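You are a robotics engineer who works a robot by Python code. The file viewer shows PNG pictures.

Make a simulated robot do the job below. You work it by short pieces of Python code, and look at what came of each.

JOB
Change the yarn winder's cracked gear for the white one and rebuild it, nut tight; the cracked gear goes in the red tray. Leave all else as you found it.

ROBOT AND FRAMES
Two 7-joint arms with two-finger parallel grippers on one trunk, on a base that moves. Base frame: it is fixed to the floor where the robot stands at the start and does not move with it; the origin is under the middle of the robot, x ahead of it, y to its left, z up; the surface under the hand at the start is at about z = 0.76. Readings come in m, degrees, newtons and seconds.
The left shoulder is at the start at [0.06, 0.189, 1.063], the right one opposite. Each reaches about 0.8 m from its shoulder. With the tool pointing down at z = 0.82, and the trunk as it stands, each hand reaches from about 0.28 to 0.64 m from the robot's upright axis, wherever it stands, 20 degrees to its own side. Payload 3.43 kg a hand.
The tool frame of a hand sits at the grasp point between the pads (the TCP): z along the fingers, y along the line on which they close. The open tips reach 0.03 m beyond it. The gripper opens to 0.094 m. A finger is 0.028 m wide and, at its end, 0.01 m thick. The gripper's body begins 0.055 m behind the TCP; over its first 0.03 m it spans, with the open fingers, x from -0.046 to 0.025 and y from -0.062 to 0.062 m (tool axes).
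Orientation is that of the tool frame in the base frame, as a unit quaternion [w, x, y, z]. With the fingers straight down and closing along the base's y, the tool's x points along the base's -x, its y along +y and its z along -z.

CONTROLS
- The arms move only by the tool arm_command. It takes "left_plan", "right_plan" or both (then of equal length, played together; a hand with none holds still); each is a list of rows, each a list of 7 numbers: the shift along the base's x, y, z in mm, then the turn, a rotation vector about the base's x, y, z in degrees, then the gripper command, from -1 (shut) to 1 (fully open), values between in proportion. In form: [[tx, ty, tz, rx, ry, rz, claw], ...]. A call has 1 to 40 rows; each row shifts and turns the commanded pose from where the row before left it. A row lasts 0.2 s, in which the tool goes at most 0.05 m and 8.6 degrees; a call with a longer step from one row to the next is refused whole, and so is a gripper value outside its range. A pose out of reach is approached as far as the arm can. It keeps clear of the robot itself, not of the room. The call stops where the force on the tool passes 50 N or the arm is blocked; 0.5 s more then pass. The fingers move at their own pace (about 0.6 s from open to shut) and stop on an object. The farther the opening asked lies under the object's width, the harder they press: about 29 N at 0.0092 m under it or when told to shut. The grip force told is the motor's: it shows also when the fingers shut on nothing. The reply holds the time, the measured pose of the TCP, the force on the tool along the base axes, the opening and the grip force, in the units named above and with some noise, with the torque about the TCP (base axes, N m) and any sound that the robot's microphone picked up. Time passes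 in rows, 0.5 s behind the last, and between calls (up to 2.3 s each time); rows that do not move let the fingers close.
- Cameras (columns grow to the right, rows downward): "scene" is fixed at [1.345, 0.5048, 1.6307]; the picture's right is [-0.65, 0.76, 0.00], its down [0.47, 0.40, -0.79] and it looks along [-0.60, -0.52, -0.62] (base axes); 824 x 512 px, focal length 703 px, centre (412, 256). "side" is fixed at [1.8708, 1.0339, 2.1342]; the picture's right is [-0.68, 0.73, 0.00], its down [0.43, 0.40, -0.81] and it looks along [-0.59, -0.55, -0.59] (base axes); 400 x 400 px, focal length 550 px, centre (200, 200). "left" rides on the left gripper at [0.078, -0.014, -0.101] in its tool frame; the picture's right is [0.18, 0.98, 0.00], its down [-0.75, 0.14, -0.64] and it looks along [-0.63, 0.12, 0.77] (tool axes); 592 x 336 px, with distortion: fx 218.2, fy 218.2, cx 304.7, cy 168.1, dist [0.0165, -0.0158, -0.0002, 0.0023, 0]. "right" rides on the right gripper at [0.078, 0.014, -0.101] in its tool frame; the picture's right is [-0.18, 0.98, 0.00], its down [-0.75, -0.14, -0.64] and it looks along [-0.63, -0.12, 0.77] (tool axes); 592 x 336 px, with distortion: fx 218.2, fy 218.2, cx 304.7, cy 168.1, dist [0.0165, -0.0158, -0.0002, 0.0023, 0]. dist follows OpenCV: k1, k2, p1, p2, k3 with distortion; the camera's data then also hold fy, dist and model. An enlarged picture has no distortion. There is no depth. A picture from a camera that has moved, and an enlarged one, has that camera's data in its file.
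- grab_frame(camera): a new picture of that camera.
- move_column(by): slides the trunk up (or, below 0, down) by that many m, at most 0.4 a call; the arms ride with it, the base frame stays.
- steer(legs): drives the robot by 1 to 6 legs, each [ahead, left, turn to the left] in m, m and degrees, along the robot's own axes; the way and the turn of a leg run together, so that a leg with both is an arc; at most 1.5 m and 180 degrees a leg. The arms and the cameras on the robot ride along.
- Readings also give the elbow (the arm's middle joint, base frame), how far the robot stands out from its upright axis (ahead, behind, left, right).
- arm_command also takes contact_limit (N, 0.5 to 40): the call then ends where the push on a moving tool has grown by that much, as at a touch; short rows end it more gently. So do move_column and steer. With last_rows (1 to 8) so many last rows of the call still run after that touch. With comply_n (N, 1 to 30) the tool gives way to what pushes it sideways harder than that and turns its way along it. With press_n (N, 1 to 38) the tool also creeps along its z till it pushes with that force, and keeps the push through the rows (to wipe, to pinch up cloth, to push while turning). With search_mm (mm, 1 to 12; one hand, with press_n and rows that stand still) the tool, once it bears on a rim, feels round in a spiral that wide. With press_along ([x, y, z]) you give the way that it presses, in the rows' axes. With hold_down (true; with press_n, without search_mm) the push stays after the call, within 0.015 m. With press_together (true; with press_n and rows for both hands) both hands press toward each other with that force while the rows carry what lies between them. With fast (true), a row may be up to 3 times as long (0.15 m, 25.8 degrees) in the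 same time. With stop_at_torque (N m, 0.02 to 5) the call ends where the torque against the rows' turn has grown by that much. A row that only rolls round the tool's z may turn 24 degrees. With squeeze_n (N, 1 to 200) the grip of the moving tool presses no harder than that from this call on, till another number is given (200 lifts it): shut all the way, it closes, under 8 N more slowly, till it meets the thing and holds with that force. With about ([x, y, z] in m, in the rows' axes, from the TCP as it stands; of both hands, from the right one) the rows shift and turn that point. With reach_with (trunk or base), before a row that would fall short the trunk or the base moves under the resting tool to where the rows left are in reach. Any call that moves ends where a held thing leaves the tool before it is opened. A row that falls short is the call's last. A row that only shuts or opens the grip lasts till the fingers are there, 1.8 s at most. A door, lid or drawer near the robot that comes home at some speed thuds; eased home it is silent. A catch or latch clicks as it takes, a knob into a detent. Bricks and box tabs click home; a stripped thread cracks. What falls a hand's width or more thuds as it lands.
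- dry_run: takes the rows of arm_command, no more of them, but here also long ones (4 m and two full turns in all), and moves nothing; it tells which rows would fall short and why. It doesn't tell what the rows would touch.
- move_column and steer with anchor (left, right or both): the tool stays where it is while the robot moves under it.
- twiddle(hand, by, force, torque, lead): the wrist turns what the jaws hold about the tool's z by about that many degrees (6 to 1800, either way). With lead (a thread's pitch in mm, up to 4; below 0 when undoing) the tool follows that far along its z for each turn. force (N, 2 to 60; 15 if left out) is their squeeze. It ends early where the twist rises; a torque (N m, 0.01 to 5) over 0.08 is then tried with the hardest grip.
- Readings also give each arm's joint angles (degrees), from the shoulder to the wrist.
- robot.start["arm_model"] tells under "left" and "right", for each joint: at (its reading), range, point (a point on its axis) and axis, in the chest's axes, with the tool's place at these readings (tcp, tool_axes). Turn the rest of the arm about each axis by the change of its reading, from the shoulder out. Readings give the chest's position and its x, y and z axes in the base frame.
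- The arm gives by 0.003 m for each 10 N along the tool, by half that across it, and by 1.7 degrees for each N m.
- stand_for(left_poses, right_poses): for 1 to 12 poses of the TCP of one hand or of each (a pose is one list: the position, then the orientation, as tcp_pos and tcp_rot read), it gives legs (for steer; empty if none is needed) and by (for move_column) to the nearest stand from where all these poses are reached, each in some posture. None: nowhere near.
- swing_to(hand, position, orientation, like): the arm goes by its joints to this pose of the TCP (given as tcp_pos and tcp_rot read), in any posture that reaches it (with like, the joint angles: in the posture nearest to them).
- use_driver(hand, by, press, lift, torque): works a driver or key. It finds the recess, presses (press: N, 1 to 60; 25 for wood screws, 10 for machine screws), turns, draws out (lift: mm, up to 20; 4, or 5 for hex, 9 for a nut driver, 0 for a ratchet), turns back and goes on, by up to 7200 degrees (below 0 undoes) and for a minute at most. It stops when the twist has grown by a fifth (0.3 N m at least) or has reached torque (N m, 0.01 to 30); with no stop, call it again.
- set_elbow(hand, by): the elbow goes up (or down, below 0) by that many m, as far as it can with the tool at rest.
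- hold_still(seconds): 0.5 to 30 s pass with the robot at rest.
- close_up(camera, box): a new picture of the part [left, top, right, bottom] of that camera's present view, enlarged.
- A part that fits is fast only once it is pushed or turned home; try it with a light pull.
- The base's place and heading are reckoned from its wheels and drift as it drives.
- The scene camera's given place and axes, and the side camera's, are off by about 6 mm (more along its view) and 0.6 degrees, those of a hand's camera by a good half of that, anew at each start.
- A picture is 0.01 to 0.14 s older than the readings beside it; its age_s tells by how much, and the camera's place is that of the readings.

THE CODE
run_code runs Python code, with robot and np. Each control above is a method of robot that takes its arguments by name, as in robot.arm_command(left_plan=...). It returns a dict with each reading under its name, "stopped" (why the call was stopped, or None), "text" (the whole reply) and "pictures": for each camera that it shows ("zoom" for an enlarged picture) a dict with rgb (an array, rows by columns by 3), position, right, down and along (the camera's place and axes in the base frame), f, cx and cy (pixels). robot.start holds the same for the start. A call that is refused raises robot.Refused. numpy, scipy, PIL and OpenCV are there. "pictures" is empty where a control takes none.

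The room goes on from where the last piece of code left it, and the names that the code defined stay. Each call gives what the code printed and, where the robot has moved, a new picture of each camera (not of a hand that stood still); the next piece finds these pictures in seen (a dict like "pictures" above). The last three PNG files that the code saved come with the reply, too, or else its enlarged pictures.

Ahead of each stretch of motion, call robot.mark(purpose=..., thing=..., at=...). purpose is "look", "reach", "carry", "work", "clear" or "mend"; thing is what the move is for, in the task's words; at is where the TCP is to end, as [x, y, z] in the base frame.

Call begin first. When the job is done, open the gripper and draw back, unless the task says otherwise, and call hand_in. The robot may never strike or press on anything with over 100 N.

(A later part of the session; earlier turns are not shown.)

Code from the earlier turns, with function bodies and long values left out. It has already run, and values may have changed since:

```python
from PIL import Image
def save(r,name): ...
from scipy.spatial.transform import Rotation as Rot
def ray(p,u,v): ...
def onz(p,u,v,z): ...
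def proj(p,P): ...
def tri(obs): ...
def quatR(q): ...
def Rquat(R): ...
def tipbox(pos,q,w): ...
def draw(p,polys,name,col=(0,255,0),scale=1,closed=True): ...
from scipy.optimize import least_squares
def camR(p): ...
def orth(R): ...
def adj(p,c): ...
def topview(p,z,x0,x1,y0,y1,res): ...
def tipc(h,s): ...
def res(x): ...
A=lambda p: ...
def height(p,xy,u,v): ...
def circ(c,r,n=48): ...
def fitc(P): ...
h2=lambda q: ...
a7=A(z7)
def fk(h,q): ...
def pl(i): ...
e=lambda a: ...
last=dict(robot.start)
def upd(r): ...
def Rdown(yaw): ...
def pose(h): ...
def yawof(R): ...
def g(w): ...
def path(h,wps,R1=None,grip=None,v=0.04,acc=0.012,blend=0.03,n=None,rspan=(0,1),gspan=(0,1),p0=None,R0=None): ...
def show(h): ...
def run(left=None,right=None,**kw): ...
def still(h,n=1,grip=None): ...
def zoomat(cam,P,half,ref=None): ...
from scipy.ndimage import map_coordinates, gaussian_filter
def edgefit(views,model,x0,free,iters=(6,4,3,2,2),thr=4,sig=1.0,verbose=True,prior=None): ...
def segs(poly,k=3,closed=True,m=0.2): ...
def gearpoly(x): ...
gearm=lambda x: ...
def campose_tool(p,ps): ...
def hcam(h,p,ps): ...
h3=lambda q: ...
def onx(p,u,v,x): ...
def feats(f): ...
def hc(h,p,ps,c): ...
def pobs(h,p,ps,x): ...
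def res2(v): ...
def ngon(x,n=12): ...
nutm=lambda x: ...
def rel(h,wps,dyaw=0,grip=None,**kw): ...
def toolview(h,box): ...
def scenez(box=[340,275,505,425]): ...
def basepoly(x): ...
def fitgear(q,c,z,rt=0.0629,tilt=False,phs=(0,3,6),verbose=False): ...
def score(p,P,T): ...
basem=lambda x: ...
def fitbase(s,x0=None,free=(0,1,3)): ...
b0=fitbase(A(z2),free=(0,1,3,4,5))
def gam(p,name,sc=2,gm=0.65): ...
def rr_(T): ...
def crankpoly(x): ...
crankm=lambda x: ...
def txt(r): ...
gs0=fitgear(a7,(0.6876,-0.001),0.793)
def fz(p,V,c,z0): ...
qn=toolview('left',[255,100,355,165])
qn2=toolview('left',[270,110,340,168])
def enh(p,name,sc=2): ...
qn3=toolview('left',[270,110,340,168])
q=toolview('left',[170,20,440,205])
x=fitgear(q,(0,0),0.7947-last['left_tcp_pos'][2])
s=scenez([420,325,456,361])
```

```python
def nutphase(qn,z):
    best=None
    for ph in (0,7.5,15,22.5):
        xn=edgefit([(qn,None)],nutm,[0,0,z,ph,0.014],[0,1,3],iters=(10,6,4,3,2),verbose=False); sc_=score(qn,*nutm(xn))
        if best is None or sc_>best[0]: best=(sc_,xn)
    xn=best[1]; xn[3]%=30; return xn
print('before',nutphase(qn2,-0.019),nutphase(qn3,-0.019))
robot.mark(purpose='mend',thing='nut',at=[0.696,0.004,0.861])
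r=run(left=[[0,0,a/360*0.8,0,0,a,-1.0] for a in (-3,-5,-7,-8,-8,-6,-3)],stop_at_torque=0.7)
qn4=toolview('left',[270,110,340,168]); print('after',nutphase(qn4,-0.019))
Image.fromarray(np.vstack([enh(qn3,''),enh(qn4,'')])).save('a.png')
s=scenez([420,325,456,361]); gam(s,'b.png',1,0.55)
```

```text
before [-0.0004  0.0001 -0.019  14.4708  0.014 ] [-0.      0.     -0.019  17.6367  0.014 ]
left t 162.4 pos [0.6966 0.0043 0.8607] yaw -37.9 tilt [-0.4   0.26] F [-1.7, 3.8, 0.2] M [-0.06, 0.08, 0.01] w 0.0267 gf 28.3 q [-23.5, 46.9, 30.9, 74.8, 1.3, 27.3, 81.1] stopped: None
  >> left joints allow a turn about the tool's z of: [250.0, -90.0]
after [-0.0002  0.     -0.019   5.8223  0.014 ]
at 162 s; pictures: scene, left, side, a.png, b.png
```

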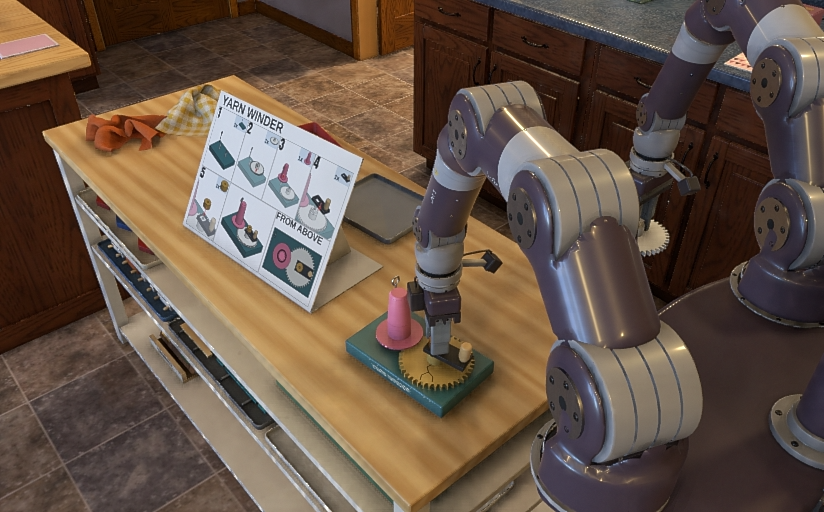

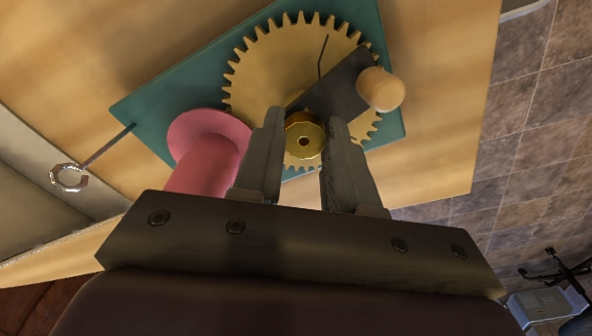

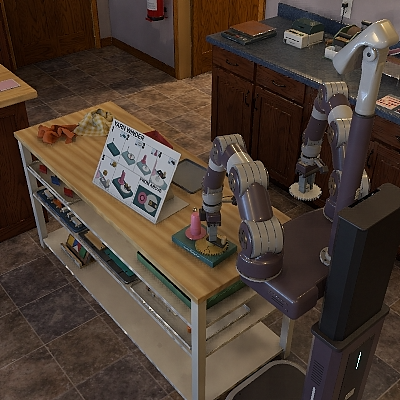

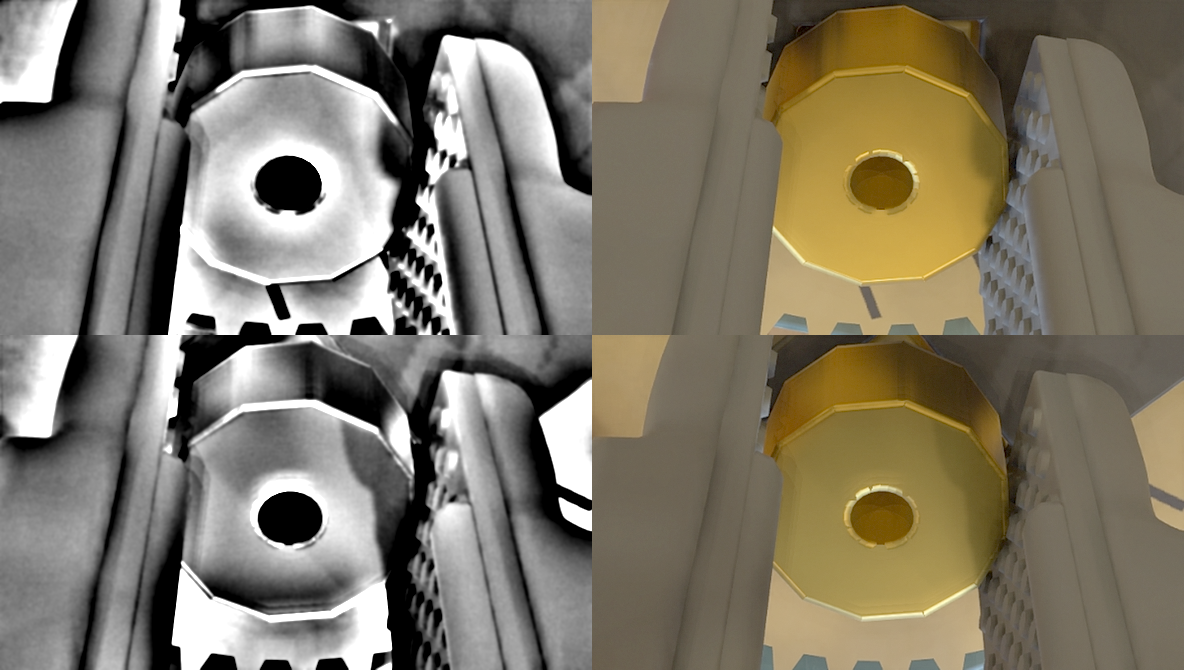

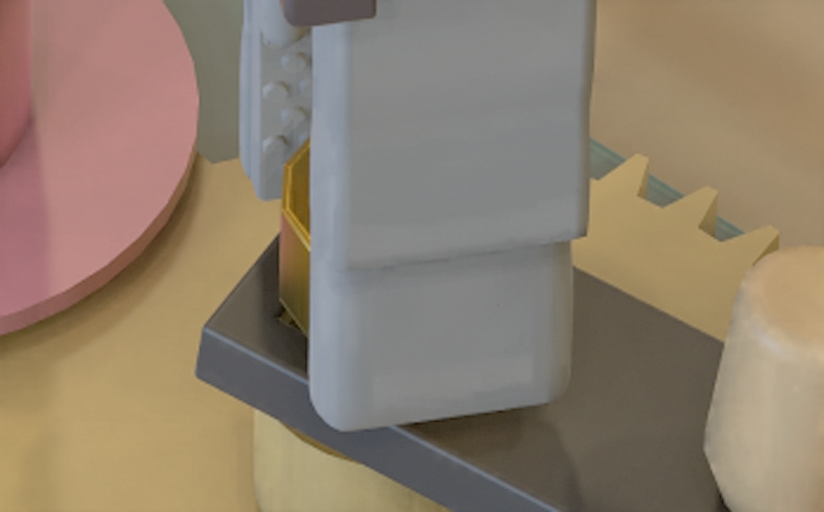

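```python
robot.mark(purpose='work',thing='nut',at=[0.696,0.004,0.875])
r=run(left=[[0,0,0,0,0,a,-1.0] for a in (3,5,7,8,8,7,5,3,2,0)],press_n=6,press_along=[0,0,1]); txt(r)
qn5=toolview('left',[270,110,340,168]); print('after',nutphase(qn5,-0.019))
q=toolview('left',[170,20,440,205]); gam(q,'a.png')
s=scenez(); print(fitbase(s,b0)); s=scenez([400,305,485,380]); gam(s,'b.png',1)
```

```text
left t 164.8 pos [0.6959 0.0032 0.8675] yaw 9.9 tilt [-0.2  -0.36] F [0.1, -0.8, -0.8] M [-0.04, 0.01, 0.02] w 0.0267 gf 28.8 q [-23.7, 45.7, 30.8, 75.7, 0.0, 27.3, 130.4] stopped: None
  >> left joints allow a turn about the tool's z of: [300.0, -40.0]
['t: 164.8', "left joints allow a turn about the tool's z of: [300.0, -40.0]"]
after [-0.0001 -0.0001 -0.019  26.4132  0.014 ]
n [50] of 56 med res 0.22
[ 0.6884 -0.041   0.785  -1.7533  0.0683  0.1089]
at 165 s; pictures: scene, left, side, a.png, b.png
```

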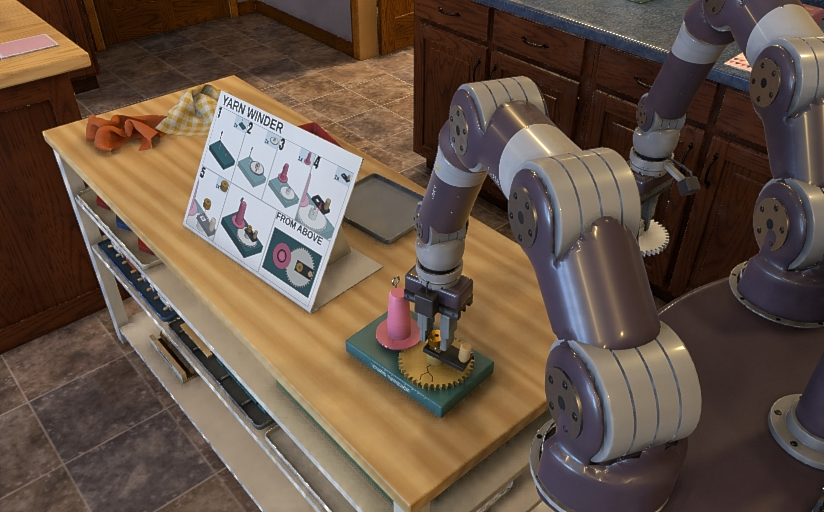

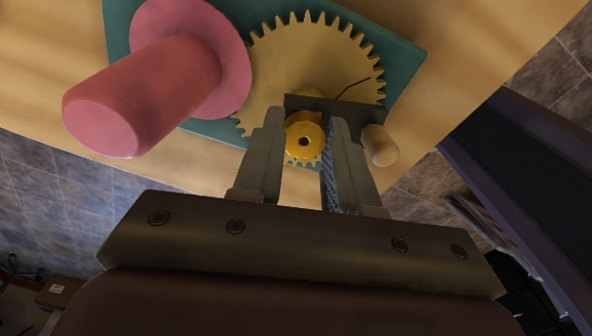

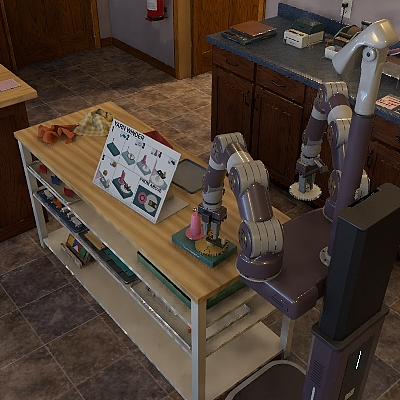

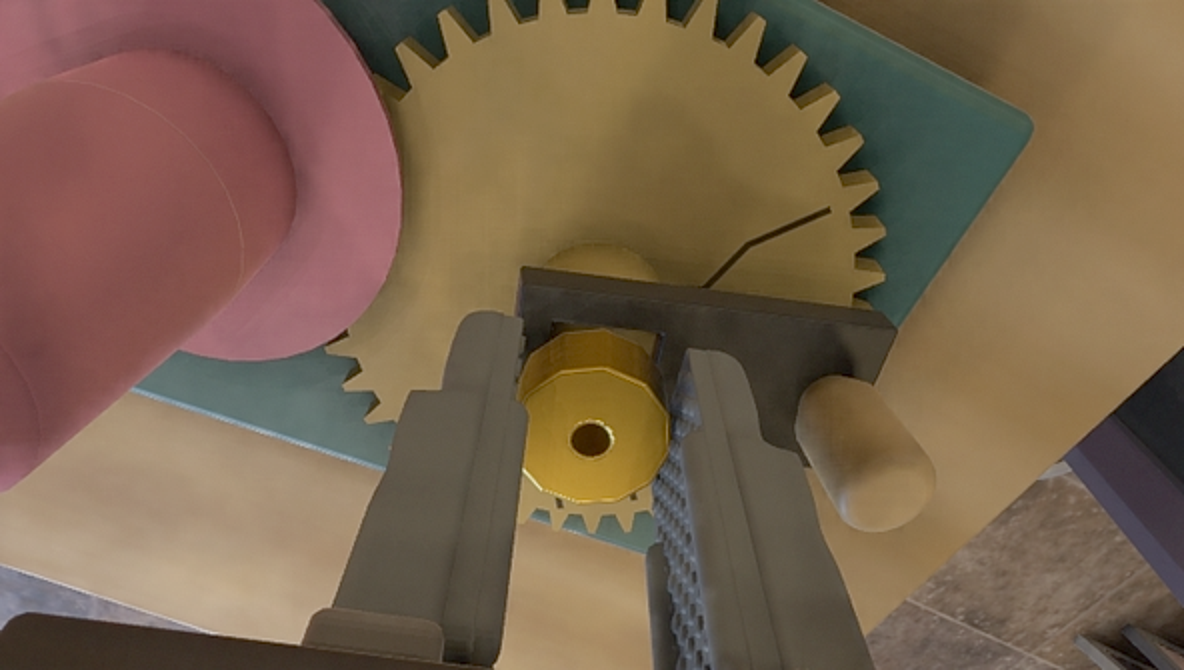

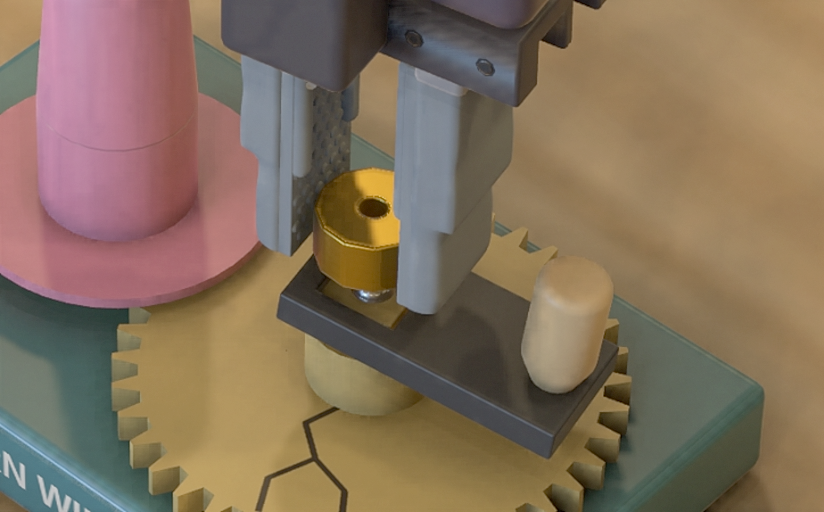

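```python
NUT=np.array([0.590,0.118]); p,_=pose('left')
rows=path('left',[[p[0],p[1],0.915],[*NUT,0.90],[*NUT,0.800]],Rdown(-92),blend=0.04,v=0.03,acc=0.008,rspan=(0.05,0.9))
print(len(rows),robot.dry_run(left_plan=rows)['text'])
robot.mark(purpose='carry',thing='nut',at=[*NUT,0.792])
r=run(left=rows)
r=run(left=[[0,0,-2,0,0,0,-1.0]]*7,contact_limit=3)
q=toolview('left',[170,20,440,205]); gam(q,'a.png')
s=scenez([400,305,485,380]); gam(s,'b.png',2)
```

```text
18 every row is in reach
left t 168.9 pos [0.5899 0.1189 0.7996] yaw -91.8 tilt [0.08 0.08] F [-0.5, -0.5, 0.3] M [0.02, -0.06, -0.03] w 0.0267 gf 29.0 q [-44.7, 54.3, 33.5, 71.5, 0.1, 20.8, 49.6] stopped: None
  >> left joints allow a turn about the tool's z of: [220.0, -120.0]
left t 170.6 pos [0.5904 0.1185 0.7917] yaw -91.8 tilt [0.08 0.08] F [-0.6, 0.0, 0.1] M [0.01, 0.02, -0.04] w 0.0267 gf 28.7 q [-44.8, 55.8, 33.4, 70.4, 0.1, 20.4, 49.7] stopped: stopped in row 6 (left hand): the force on the tool changed by as much as was asked; the commanded pose now lies on the row's line, as far along as the tool got
  >> left joints allow a turn about the tool's z of: [220.0, -120.0] | stopped in row 6 (left hand): the force on the tool changed by as much as was asked; the commanded pose now lies on the row's line, as far along as the tool got
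at 171 s; pictures: scene, left, side, a.png, b.png
```

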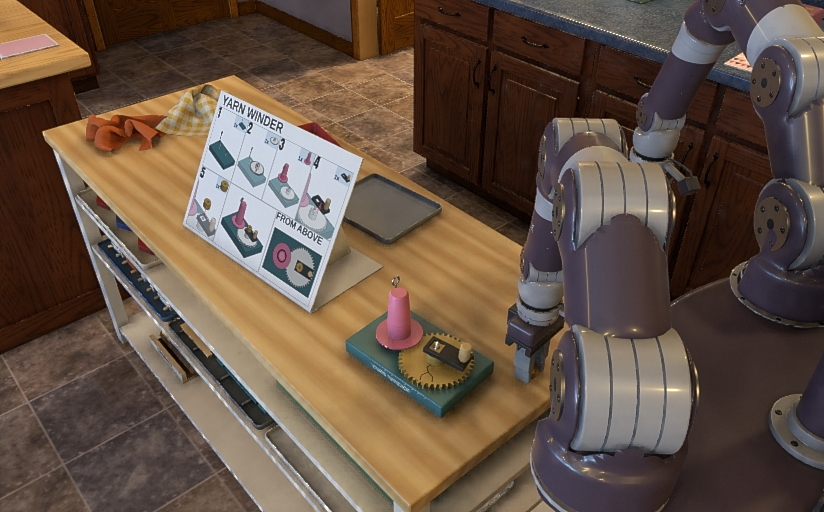

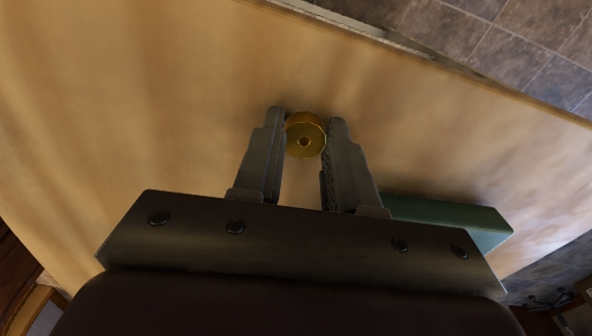

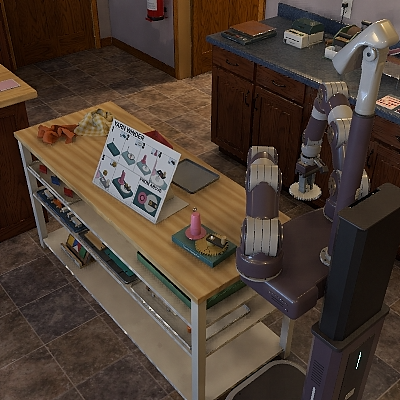

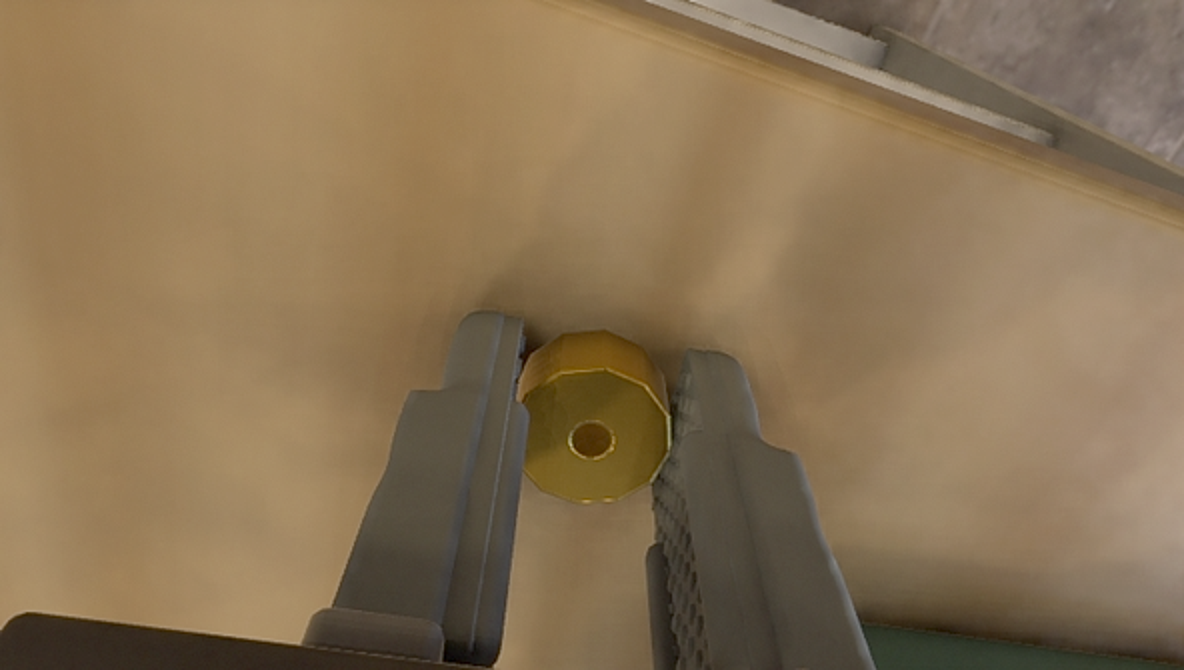

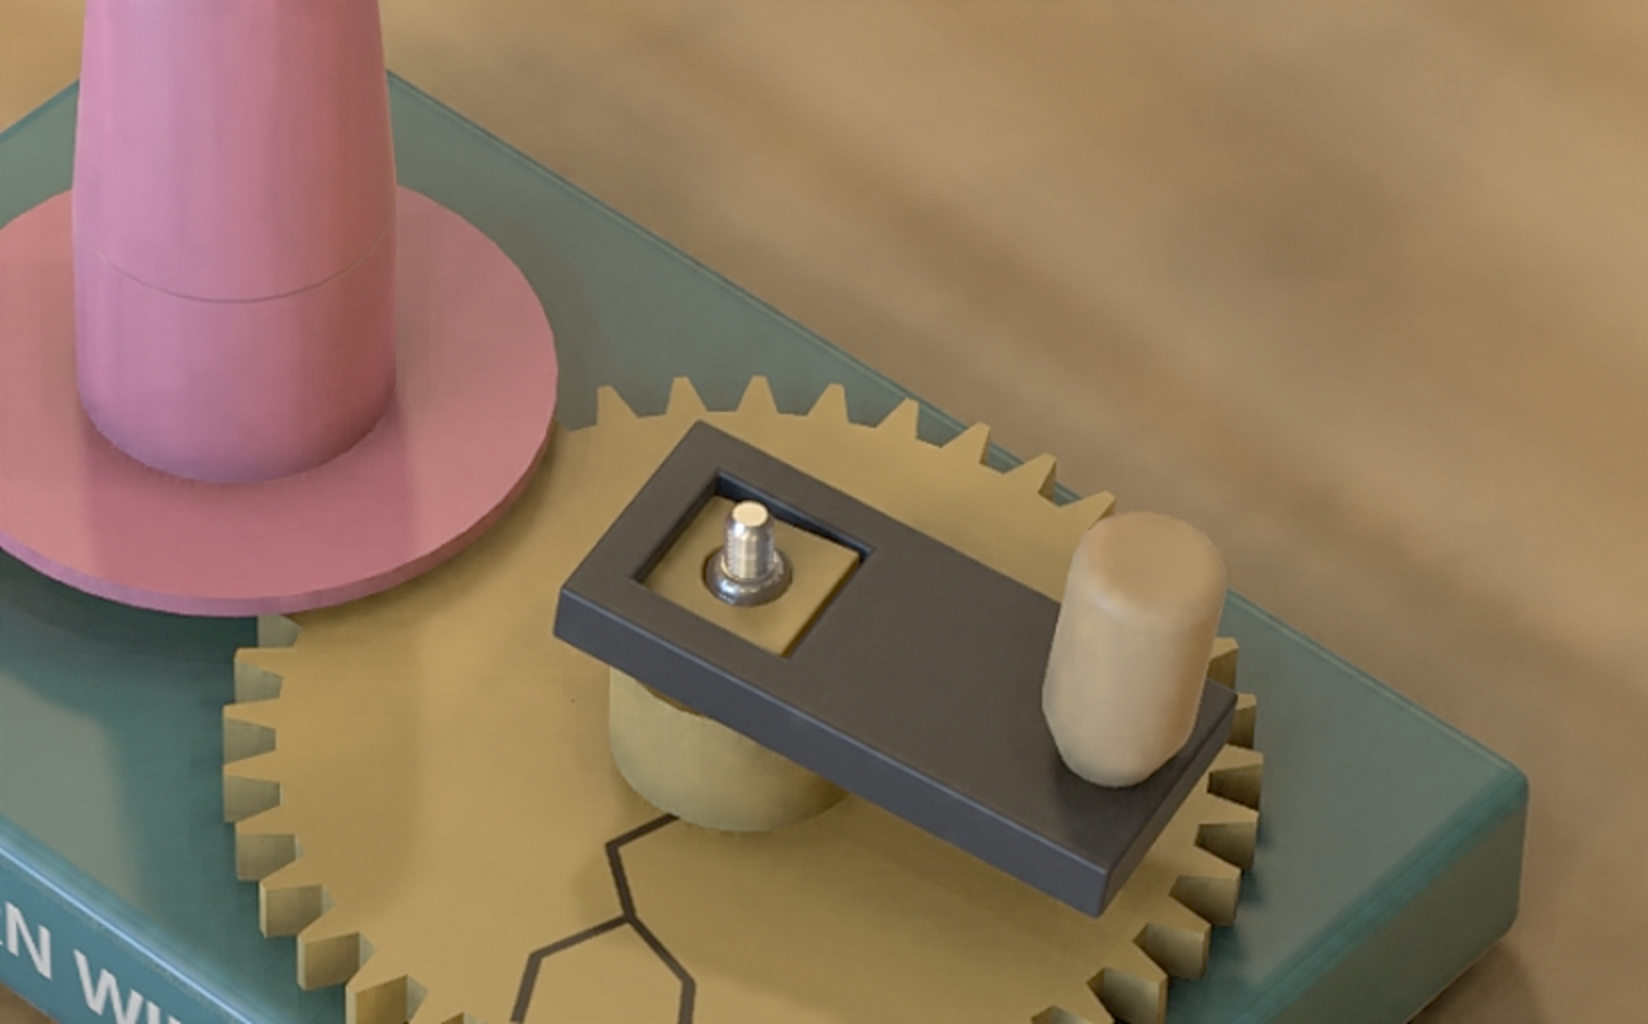

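```python
def crankR(x): return Rot.from_euler('ZXY',[x[3],x[4],x[5]],degrees=True)
def crankparts(x):
    R=crankR(x); w,a,b,hs=0.0167,0.0169,0.0594,x[6]
    return [R.apply([[w,b,0],[-w,b,0],[-w,-a,0],[w,-a,0]])+x[:3], R.apply([[hs,hs,0],[-hs,hs,0],[-hs,-hs,0],[hs,-hs,0]])+x[:3]]
def crank6(x):
    o,hh=crankparts(x); a=segs(o,10,m=0.08); b=segs(hh,5,m=0.15); return np.vstack([a[0],b[0]]),np.vstack([a[1],b[1]])
gs=fitgear(scenez(),(0.6876,-0.001),0.793); print('gear',gs)
obsuv=np.array([h2(u) for u in [(1107,872),(1238,698),(698,421),(560,591),(790,660),(877,548),(718,468),(633,580)]])
so=least_squares(lambda y:np.r_[(proj(s,np.vstack(crankparts(y)))-obsuv).ravel(),(y[2]-gs[2]-0.029)/0.001],[*gs[:2],gs[2]+0.029,9,-6,0,0.011],x_scale='jac'); ck=so.x; print(ck,ck[:3]-gs[:3],np.round(so.fun,1))
print('stud top',height(s,gs[:2],*h2((749,514)))-gs[2],onz(s,*h2((749,514)),height(s,gs[:2],*h2((749,514))))[:2]-gs[:2],'shoulder',height(s,gs[:2],*h2((748,570)))-gs[2])
print('stud d',np.linalg.norm(onz(s,*h2((724,545)),0.826)-onz(s,*h2((774,545)),0.826)),'pin d',np.linalg.norm(onz(s,*h2((706,576)),0.82)-onz(s,*h2((791,576)),0.82)))
GO=np.array([0.6965,0.0042,0.7955])  # gear top centre, robot frame
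NUTP=pose('left'); 
Rc=crankR([0,0,0,ck[3]+0.3,ck[4],0]).as_matrix()
grip_c=GO+(ck[:3]-gs[:3])+Rc@[0,0.022,0.024]; Rg=Rc@Rdown(-90); print(grip_c,yawof(Rg))
pre=grip_c+Rc@[0,0,0.03]; p,_=pose('left')
rows=still('left',1,g(0.045))+[r_[:6]+[g(0.052)] for r_ in path('left',[[p[0],p[1],0.905],[pre[0],pre[1]+0.004,0.915],pre],Rg,blend=0.04,v=0.035,acc=0.009,rspan=(0.25,0.9))]
print(len(rows),robot.dry_run(left_plan=rows)['text'])
```

```text
gear [ 0.6881 -0.0016  0.7933  1.4012  0.0629  0.0564  0.0008  0.0027  0.      0.    ]
[ 0.6858 -0.0029  0.8193  8.2435 -4.179   0.9366  0.0109] [-0.0023 -0.0012  0.026 ] [ 2.6  1.1  6.5 -0.2  2.  -0.4 -1.9 -2.  -4.6 -0.2 -1.5  0.4  0.8  1.2 -4.  -0.3 -3. ]
stud top 0.03676367463751773 [-0.0001  0.0001] shoulder 0.027522482559586225
stud d 0.005942673212309507 pin d 0.010140887620346383
[0.6907 0.0264 0.8438] -81.45653076951693
12 every row is in reach
at 171 s; pictures: scene, side, 146_zoom.png
```

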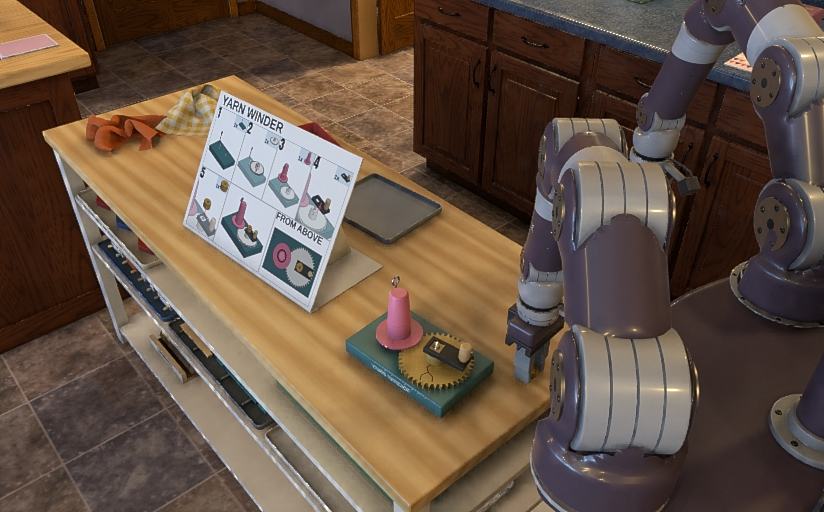

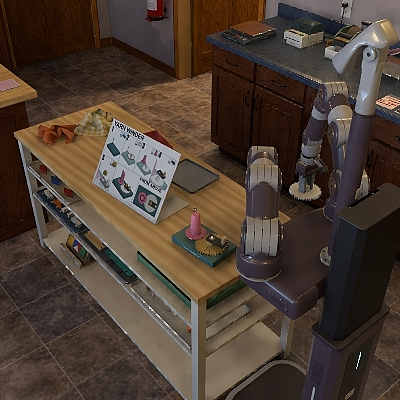

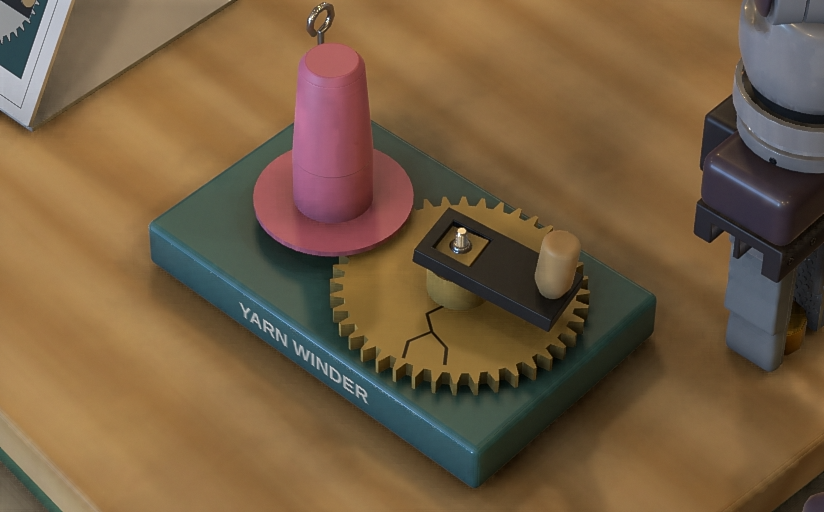

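```python
def cparts(x,d):
    R=crankR(x); w,a,b,hs,th=d[:5]
    o=np.array([[w,b,0],[-w,b,0],[-w,-a,0],[w,-a,0]]); hh=np.array([[hs,hs,0],[-hs,hs,0],[-hs,-hs,0],[hs,-hs,0]])
    return R.apply(o)+x[:3],R.apply(hh)+x[:3],R.apply(o-[0,0,th])+x[:3]
def rs(v):
    d=v[:6]; x0_=np.r_[v[6:10],0,0]; x1=v[10:16]; r=[]
    o,hh,lo=cparts(x0_,d); r+=list((proj(a7,[o[0],o[1],o[3],hh[0],hh[1],hh[3],lo[0],lo[3]])-[h2(u) for u in [(1033,680),(1197,546),(617,384),(801,465),(908,383),(681,382),(1029,721),(616,424)]]).ravel())
    r+=list((proj(a7,crankR(x0_).apply([0,0.05,d[5]])+x0_[:3])[0]-h2((1086,405)))/2)
    o,hh,lo=cparts(x1,d); r+=list((proj(s,np.vstack([o,hh,lo[[0,3]]]))-np.vstack([obsuv,[h2((1099,917)),h2((555,635))]])).ravel())
    r+=list((proj(s,crankR(x1).apply([0,0.05,d[5]])+x1[:3])[0]-h2((1150,560)))/2)
    r+=list((x0_[:2]-gs0[:2])/0.0005)+list((x1[:2]-gs[:2])/0.0005)
    return np.array(r)
so=least_squares(rs,[0.0167,0.0169,0.0594,0.011,0.008,0.03,*gs0[:2],0.8205,-4,*gs[:2],0.822,9,-6,0],x_scale='jac'); v=so.x; CD=v[:6].copy(); ck=v[10:16].copy()
print(CD,v[6:9]-gs0[:3],v[9],ck[:3]-gs[:3],ck[3:]); print(np.round(so.fun,1))
Rc=crankR([0,0,0,ck[3]+0.3,ck[4],0]).as_matrix()
grip_c=GO+(ck[:3]-gs[:3])+Rc@[0,0.022,0.024]; Rg=Rc@Rdown(-90); print(grip_c,yawof(Rg))
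draw(s,cparts(ck,CD),'a.png',scale=2)
```

```text
[0.0165 0.0171 0.0579 0.0108 0.0083 0.0327] [0.     0.0006 0.0275] -4.354061060727306 [-0.0007  0.0003  0.028 ] [ 8.9999 -5.0932  0.9277]
[-1.4 -3.2  0.6 -0.4  1.3 -0.6 -1.5  1.   0.1  2.   0.6  1.7 -0.8 -1.4  1.3  1.5 -1.  -1.3  1.1 -0.3  2.6 -1.3  1.  -0.4 -0.7 -2.  -2.7  0.6 -0.8
  1.   1.2  1.6 -2.4  0.4  0.8  0.6 -1.1 -0.6  0.6  1.2  0.   1.1 -1.4  0.7]
[0.6919 0.0283 0.8454] -80.7000925830468
at 171 s; pictures: a.png
```

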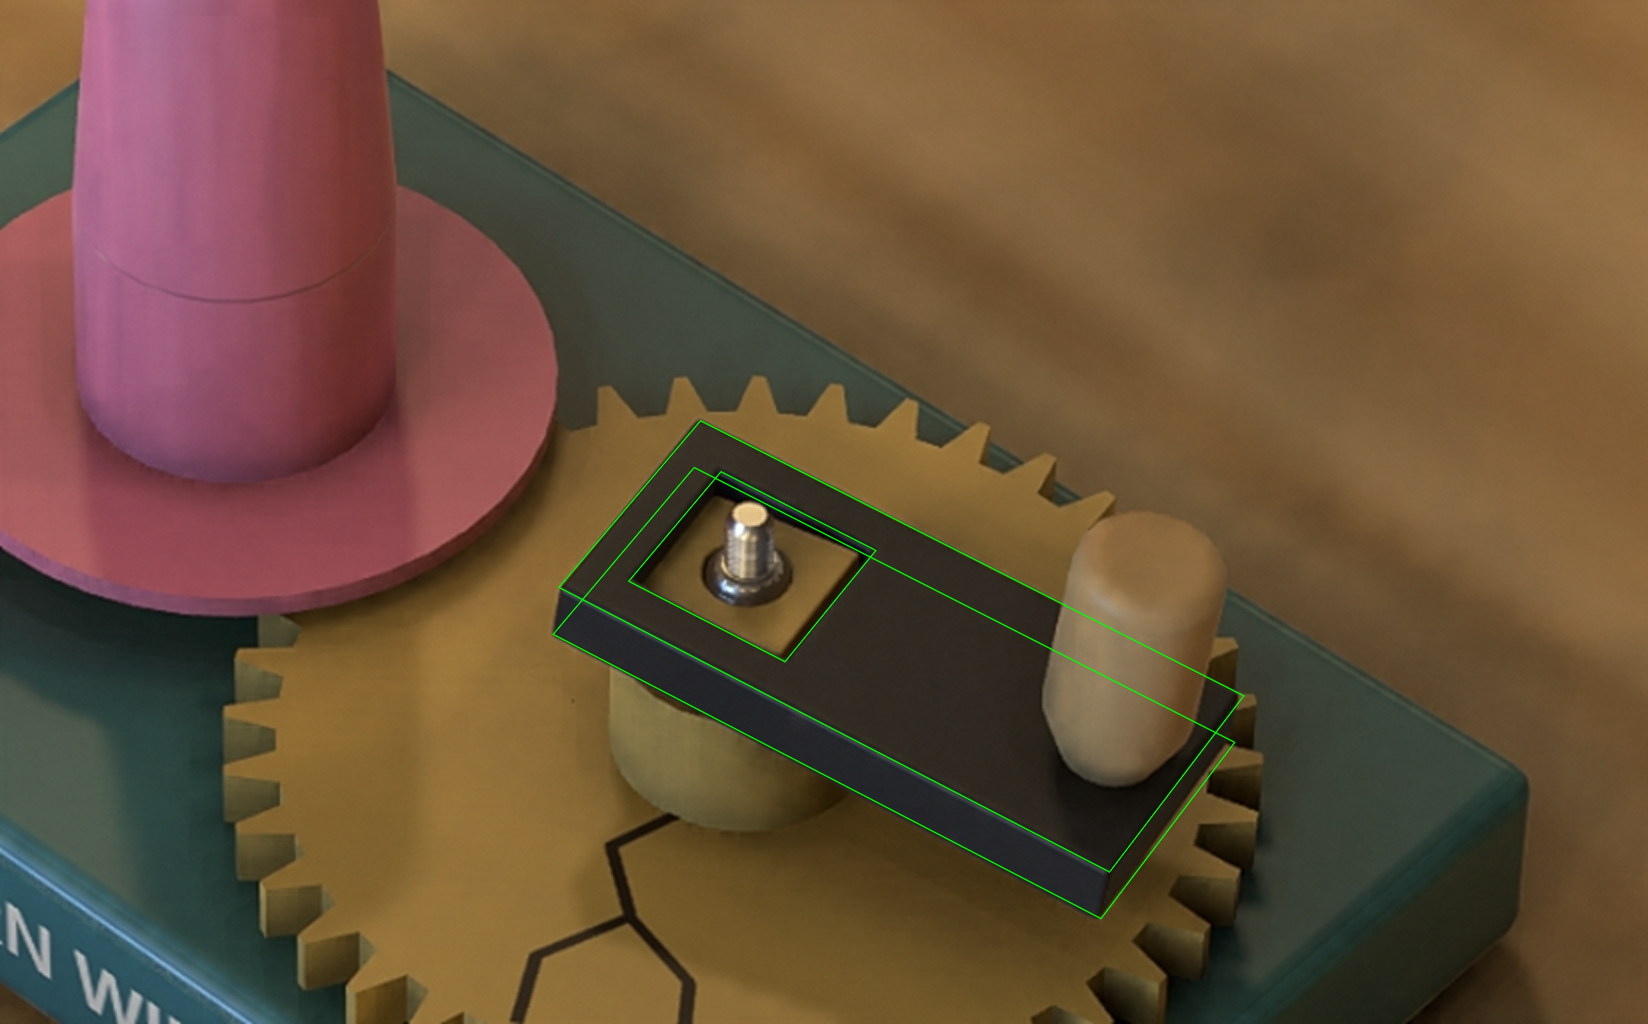

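```python
p,_=pose('left'); pre=grip_c+Rc@[0,0,0.065]
robot.mark(purpose='clear',thing='nut',at=[p[0],p[1],0.86])
r=run(left=still('left',1,g(0.046)))
rows=path('left',[[p[0],p[1],0.91],pre+[0,0,0.005],grip_c],Rg,g(0.052),blend=0.035,v=0.032,acc=0.008,rspan=(0.2,0.75),gspan=(0.1,0.4))
print(len(rows),robot.dry_run(left_plan=rows)['text'])
robot.mark(purpose='reach',thing='crank',at=list(grip_c))
r=run(left=rows)
q=toolview('left',[170,20,440,205])
xc=np.r_[Rc@[0,-0.022,-0.024],ck[3]+0.3,ck[4],0]
def crank6(x):
    o,hh,_=cparts(x,CD); a=segs(o,10,m=0.08); b=segs(hh,5,m=0.15); return np.vstack([a[0],b[0]]),np.vstack([a[1],b[1]])
draw(q,cparts(xc,CD)[:2],'a.png',scale=2)
s=scenez([400,305,485,380]); gam(s,'b.png',1)
```

```text
left t 171.1 pos [0.5901 0.1184 0.7917] yaw -91.8 tilt [0.16 0.16] F [-0.6, 0.4, -0.2] M [-0.03, 0.01, 0.0] w 0.0457 gf 0.1 q [-44.8, 55.9, 33.3, 70.3, 0.1, 20.6, 49.7] stopped: None
  >> left joints allow a turn about the tool's z of: [220.0, -120.0]
13 every row is in reach
left t 174.2 pos [0.6911 0.0297 0.8444] yaw -80.7 tilt [ 0.74 -5.14] F [-0.3, 0.0, 0.4] M [0.01, -0.02, -0.02] w 0.0517 gf 0.1 q [-27.7, 43.6, 36.3, 79.0, -11.7, 17.4, 54.8] stopped: None
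  >> left joints allow a turn about the tool's z of: [230.0, -120.0]
at 174 s; pictures: scene, left, side, a.png, b.png
```

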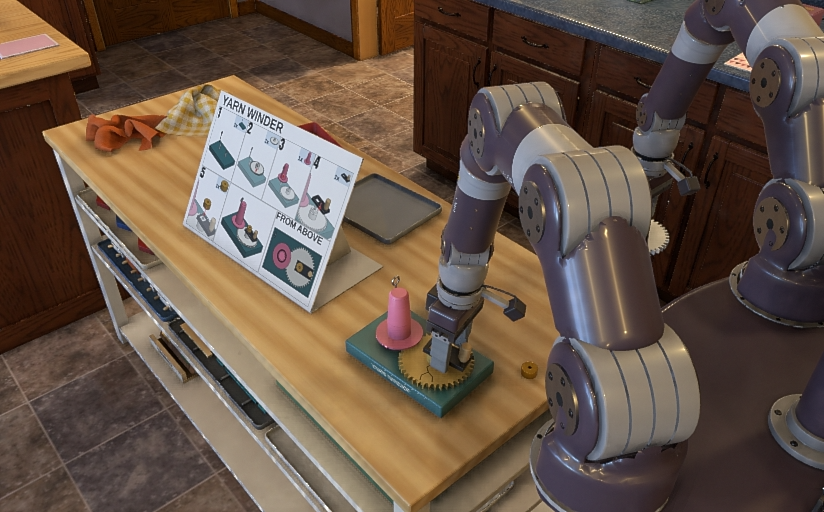

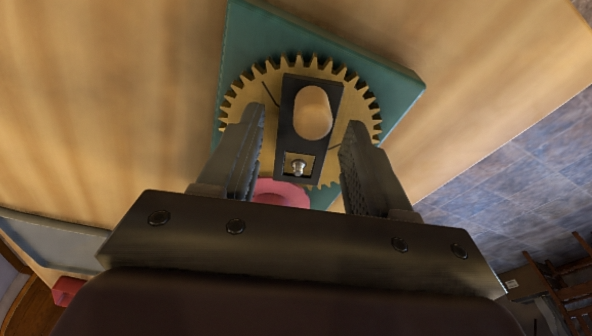

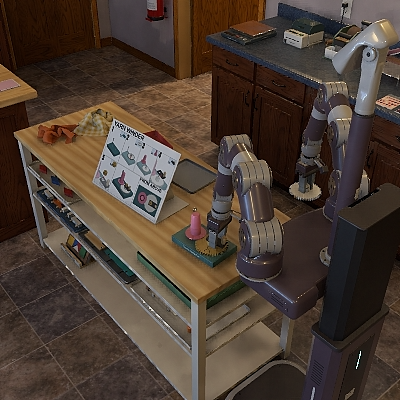

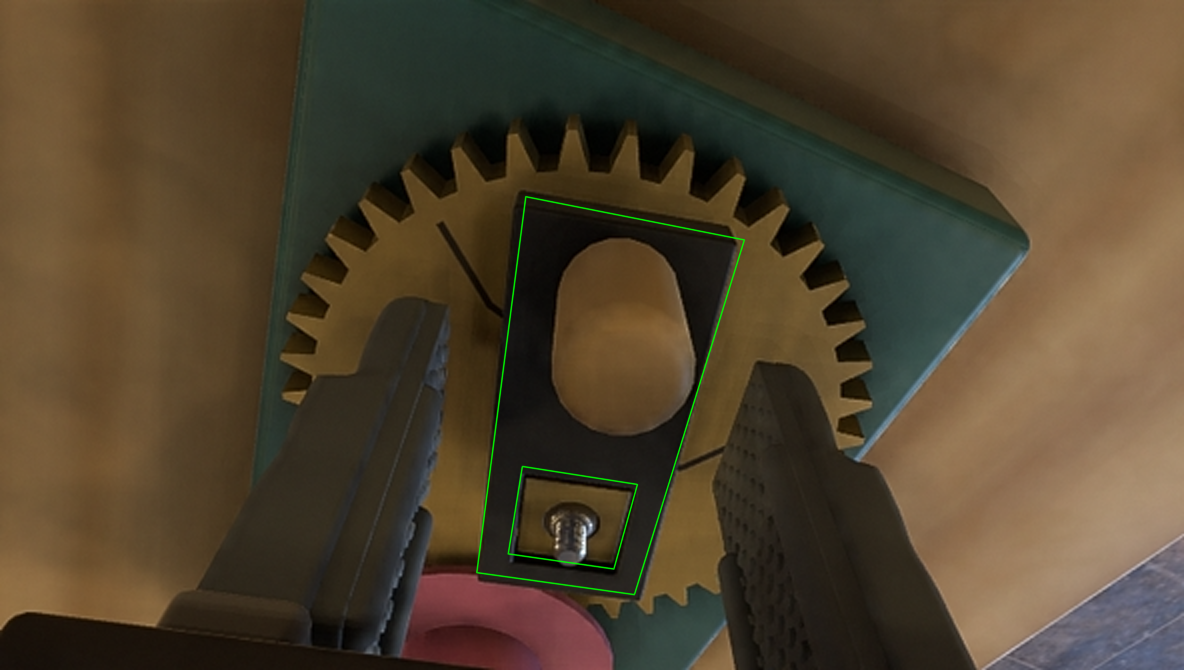

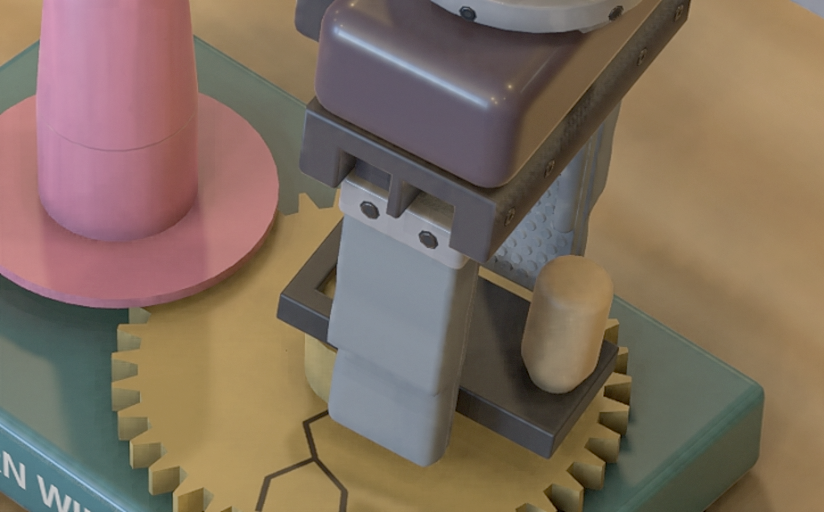

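```python
robot.mark(purpose='carry',thing='crank',at=[0.565,0.018,0.792])
r=run(left=still('left',1,-1.0))
rv=Rot.from_matrix(Rdown(-80.7)@Rg.T).as_rotvec(degrees=True)
rows=[[0,0,dz,*(rv*f),-1.0] for dz,f in ((1.5,0.35),(2.5,0.4),(4,0.25),(5,0),(5,0),(5,0))]
r=run(left=[[float(a) for a in r_] for r_ in rows],about=[float(a) for a in Rc@[0,-0.023,-0.028]],contact_limit=6)
q=toolview('left',[170,20,440,205]); gam(q,'a.png')
s=scenez([400,305,485,380]); gam(s,'b.png',1)
```

```text
left t 174.7 pos [0.6909 0.0298 0.8445] yaw -80.7 tilt [ 0.82 -5.05] F [0.3, -0.3, 0.1] M [0.02, -0.03, 0.04] w 0.0331 gf 28.9 q [-27.8, 43.7, 36.3, 78.9, -11.7, 17.7, 54.8] stopped: None
  >> left joints allow a turn about the tool's z of: [230.0, -120.0]
left t 176.3 pos [0.6919 0.0263 0.8701] yaw -80.8 tilt [-0.22 -0.26] F [-0.1, 0.4, -0.3] M [0.02, -0.02, 0.02] w 0.0331 gf 29.0 q [-25.8, 42.4, 32.7, 79.9, 0.0, 24.5, 41.8] stopped: None
  >> left joints allow a turn about the tool's z of: [210.0, -130.0]
at 176 s; pictures: scene, left, side, a.png, b.png
```

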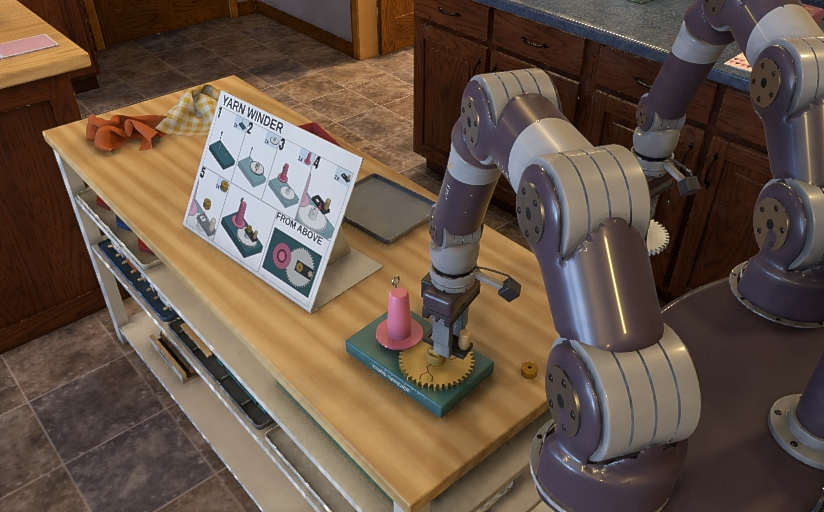

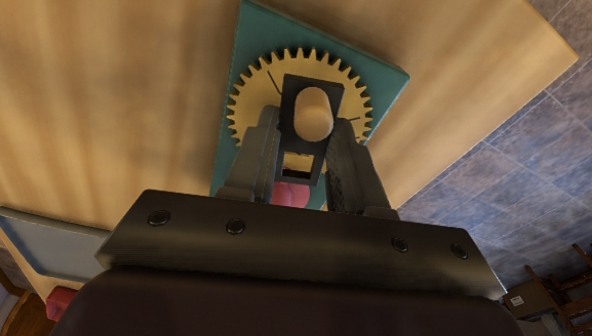

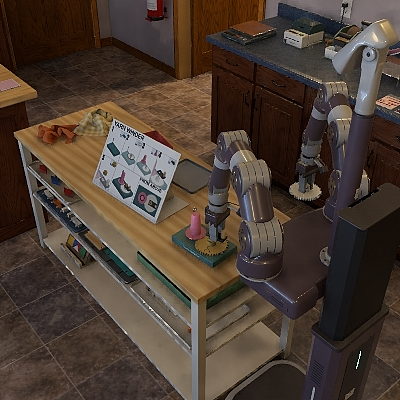

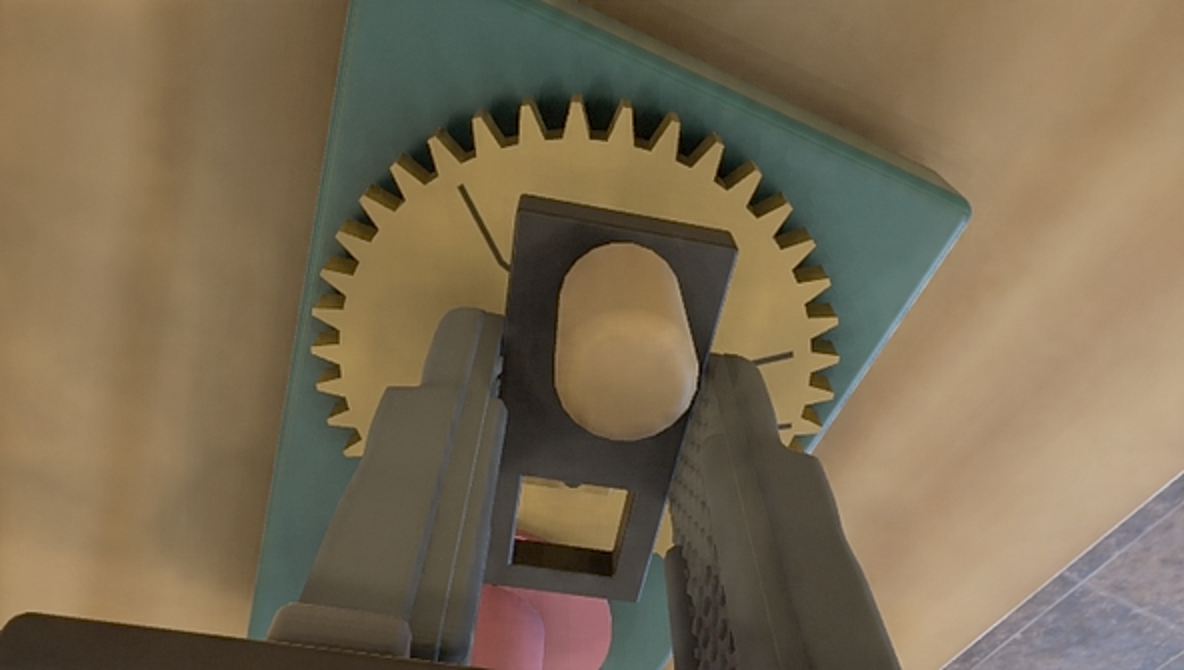

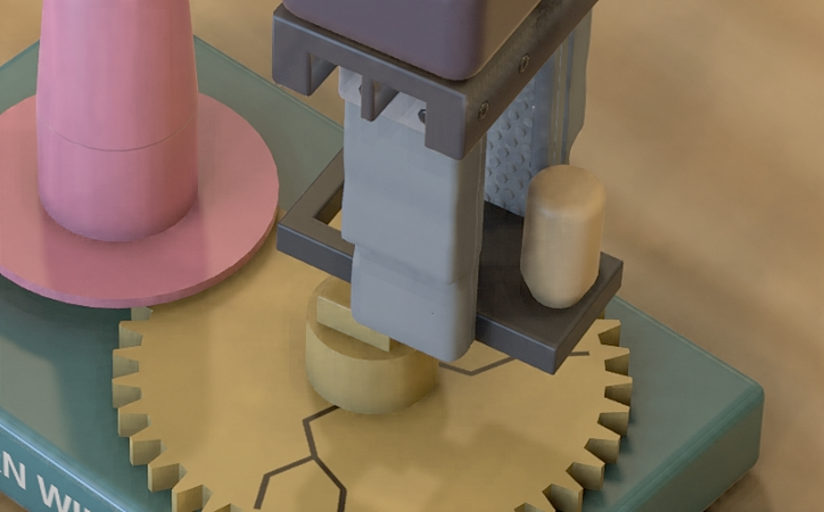

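```python
CRK=np.array([0.565,0.018]); p,_=pose('left')
rows=path('left',[[p[0],p[1],0.89],[*CRK,0.885],[*CRK,0.799]],Rdown(-92),blend=0.04,v=0.032,acc=0.008,rspan=(0.15,0.8))
print(len(rows),robot.dry_run(left_plan=rows)['text'])
robot.mark(purpose='carry',thing='crank',at=[*CRK,0.792])
r=run(left=rows)
r=run(left=[[0,0,-2,0,0,0,-1.0]]*7,contact_limit=3); CRKP=pose('left')
q=toolview('left',[170,20,440,205]); gam(q,'a.png')
sw=scenez([360,270,470,385]); gam(sw,'b.png',2)
```

```text
10 every row is in reach
left t 178.9 pos [0.5649 0.0184 0.7984] yaw -91.8 tilt [0.17 0.48] F [-0.3, 0.0, -0.1] M [-0.03, 0.03, 0.0] w 0.0331 gf 29.0 q [-37.4, 71.8, 19.1, 50.4, 0.3, 38.9, 41.9] stopped: None
  >> left joints allow a turn about the tool's z of: [210.0, -130.0]
left t 180.6 pos [0.5641 0.0158 0.7916] yaw -91.8 tilt [0.17 0.48] F [0.8, -0.3, -0.6] M [0.03, -0.01, 0.02] w 0.0331 gf 29.5 q [-37.4, 73.4, 18.7, 49.3, 0.4, 38.9, 41.9] stopped: stopped in row 6 (left hand): the force on the tool changed by as much as was asked; the commanded pose now lies on the row's line, as far along as the tool got
  >> left joints allow a turn about the tool's z of: [210.0, -130.0] | stopped in row 6 (left hand): the force on the tool changed by as much as was asked; the commanded pose now lies on the row's line, as far along as the tool got
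at 181 s; pictures: scene, left, side, a.png, b.png
```

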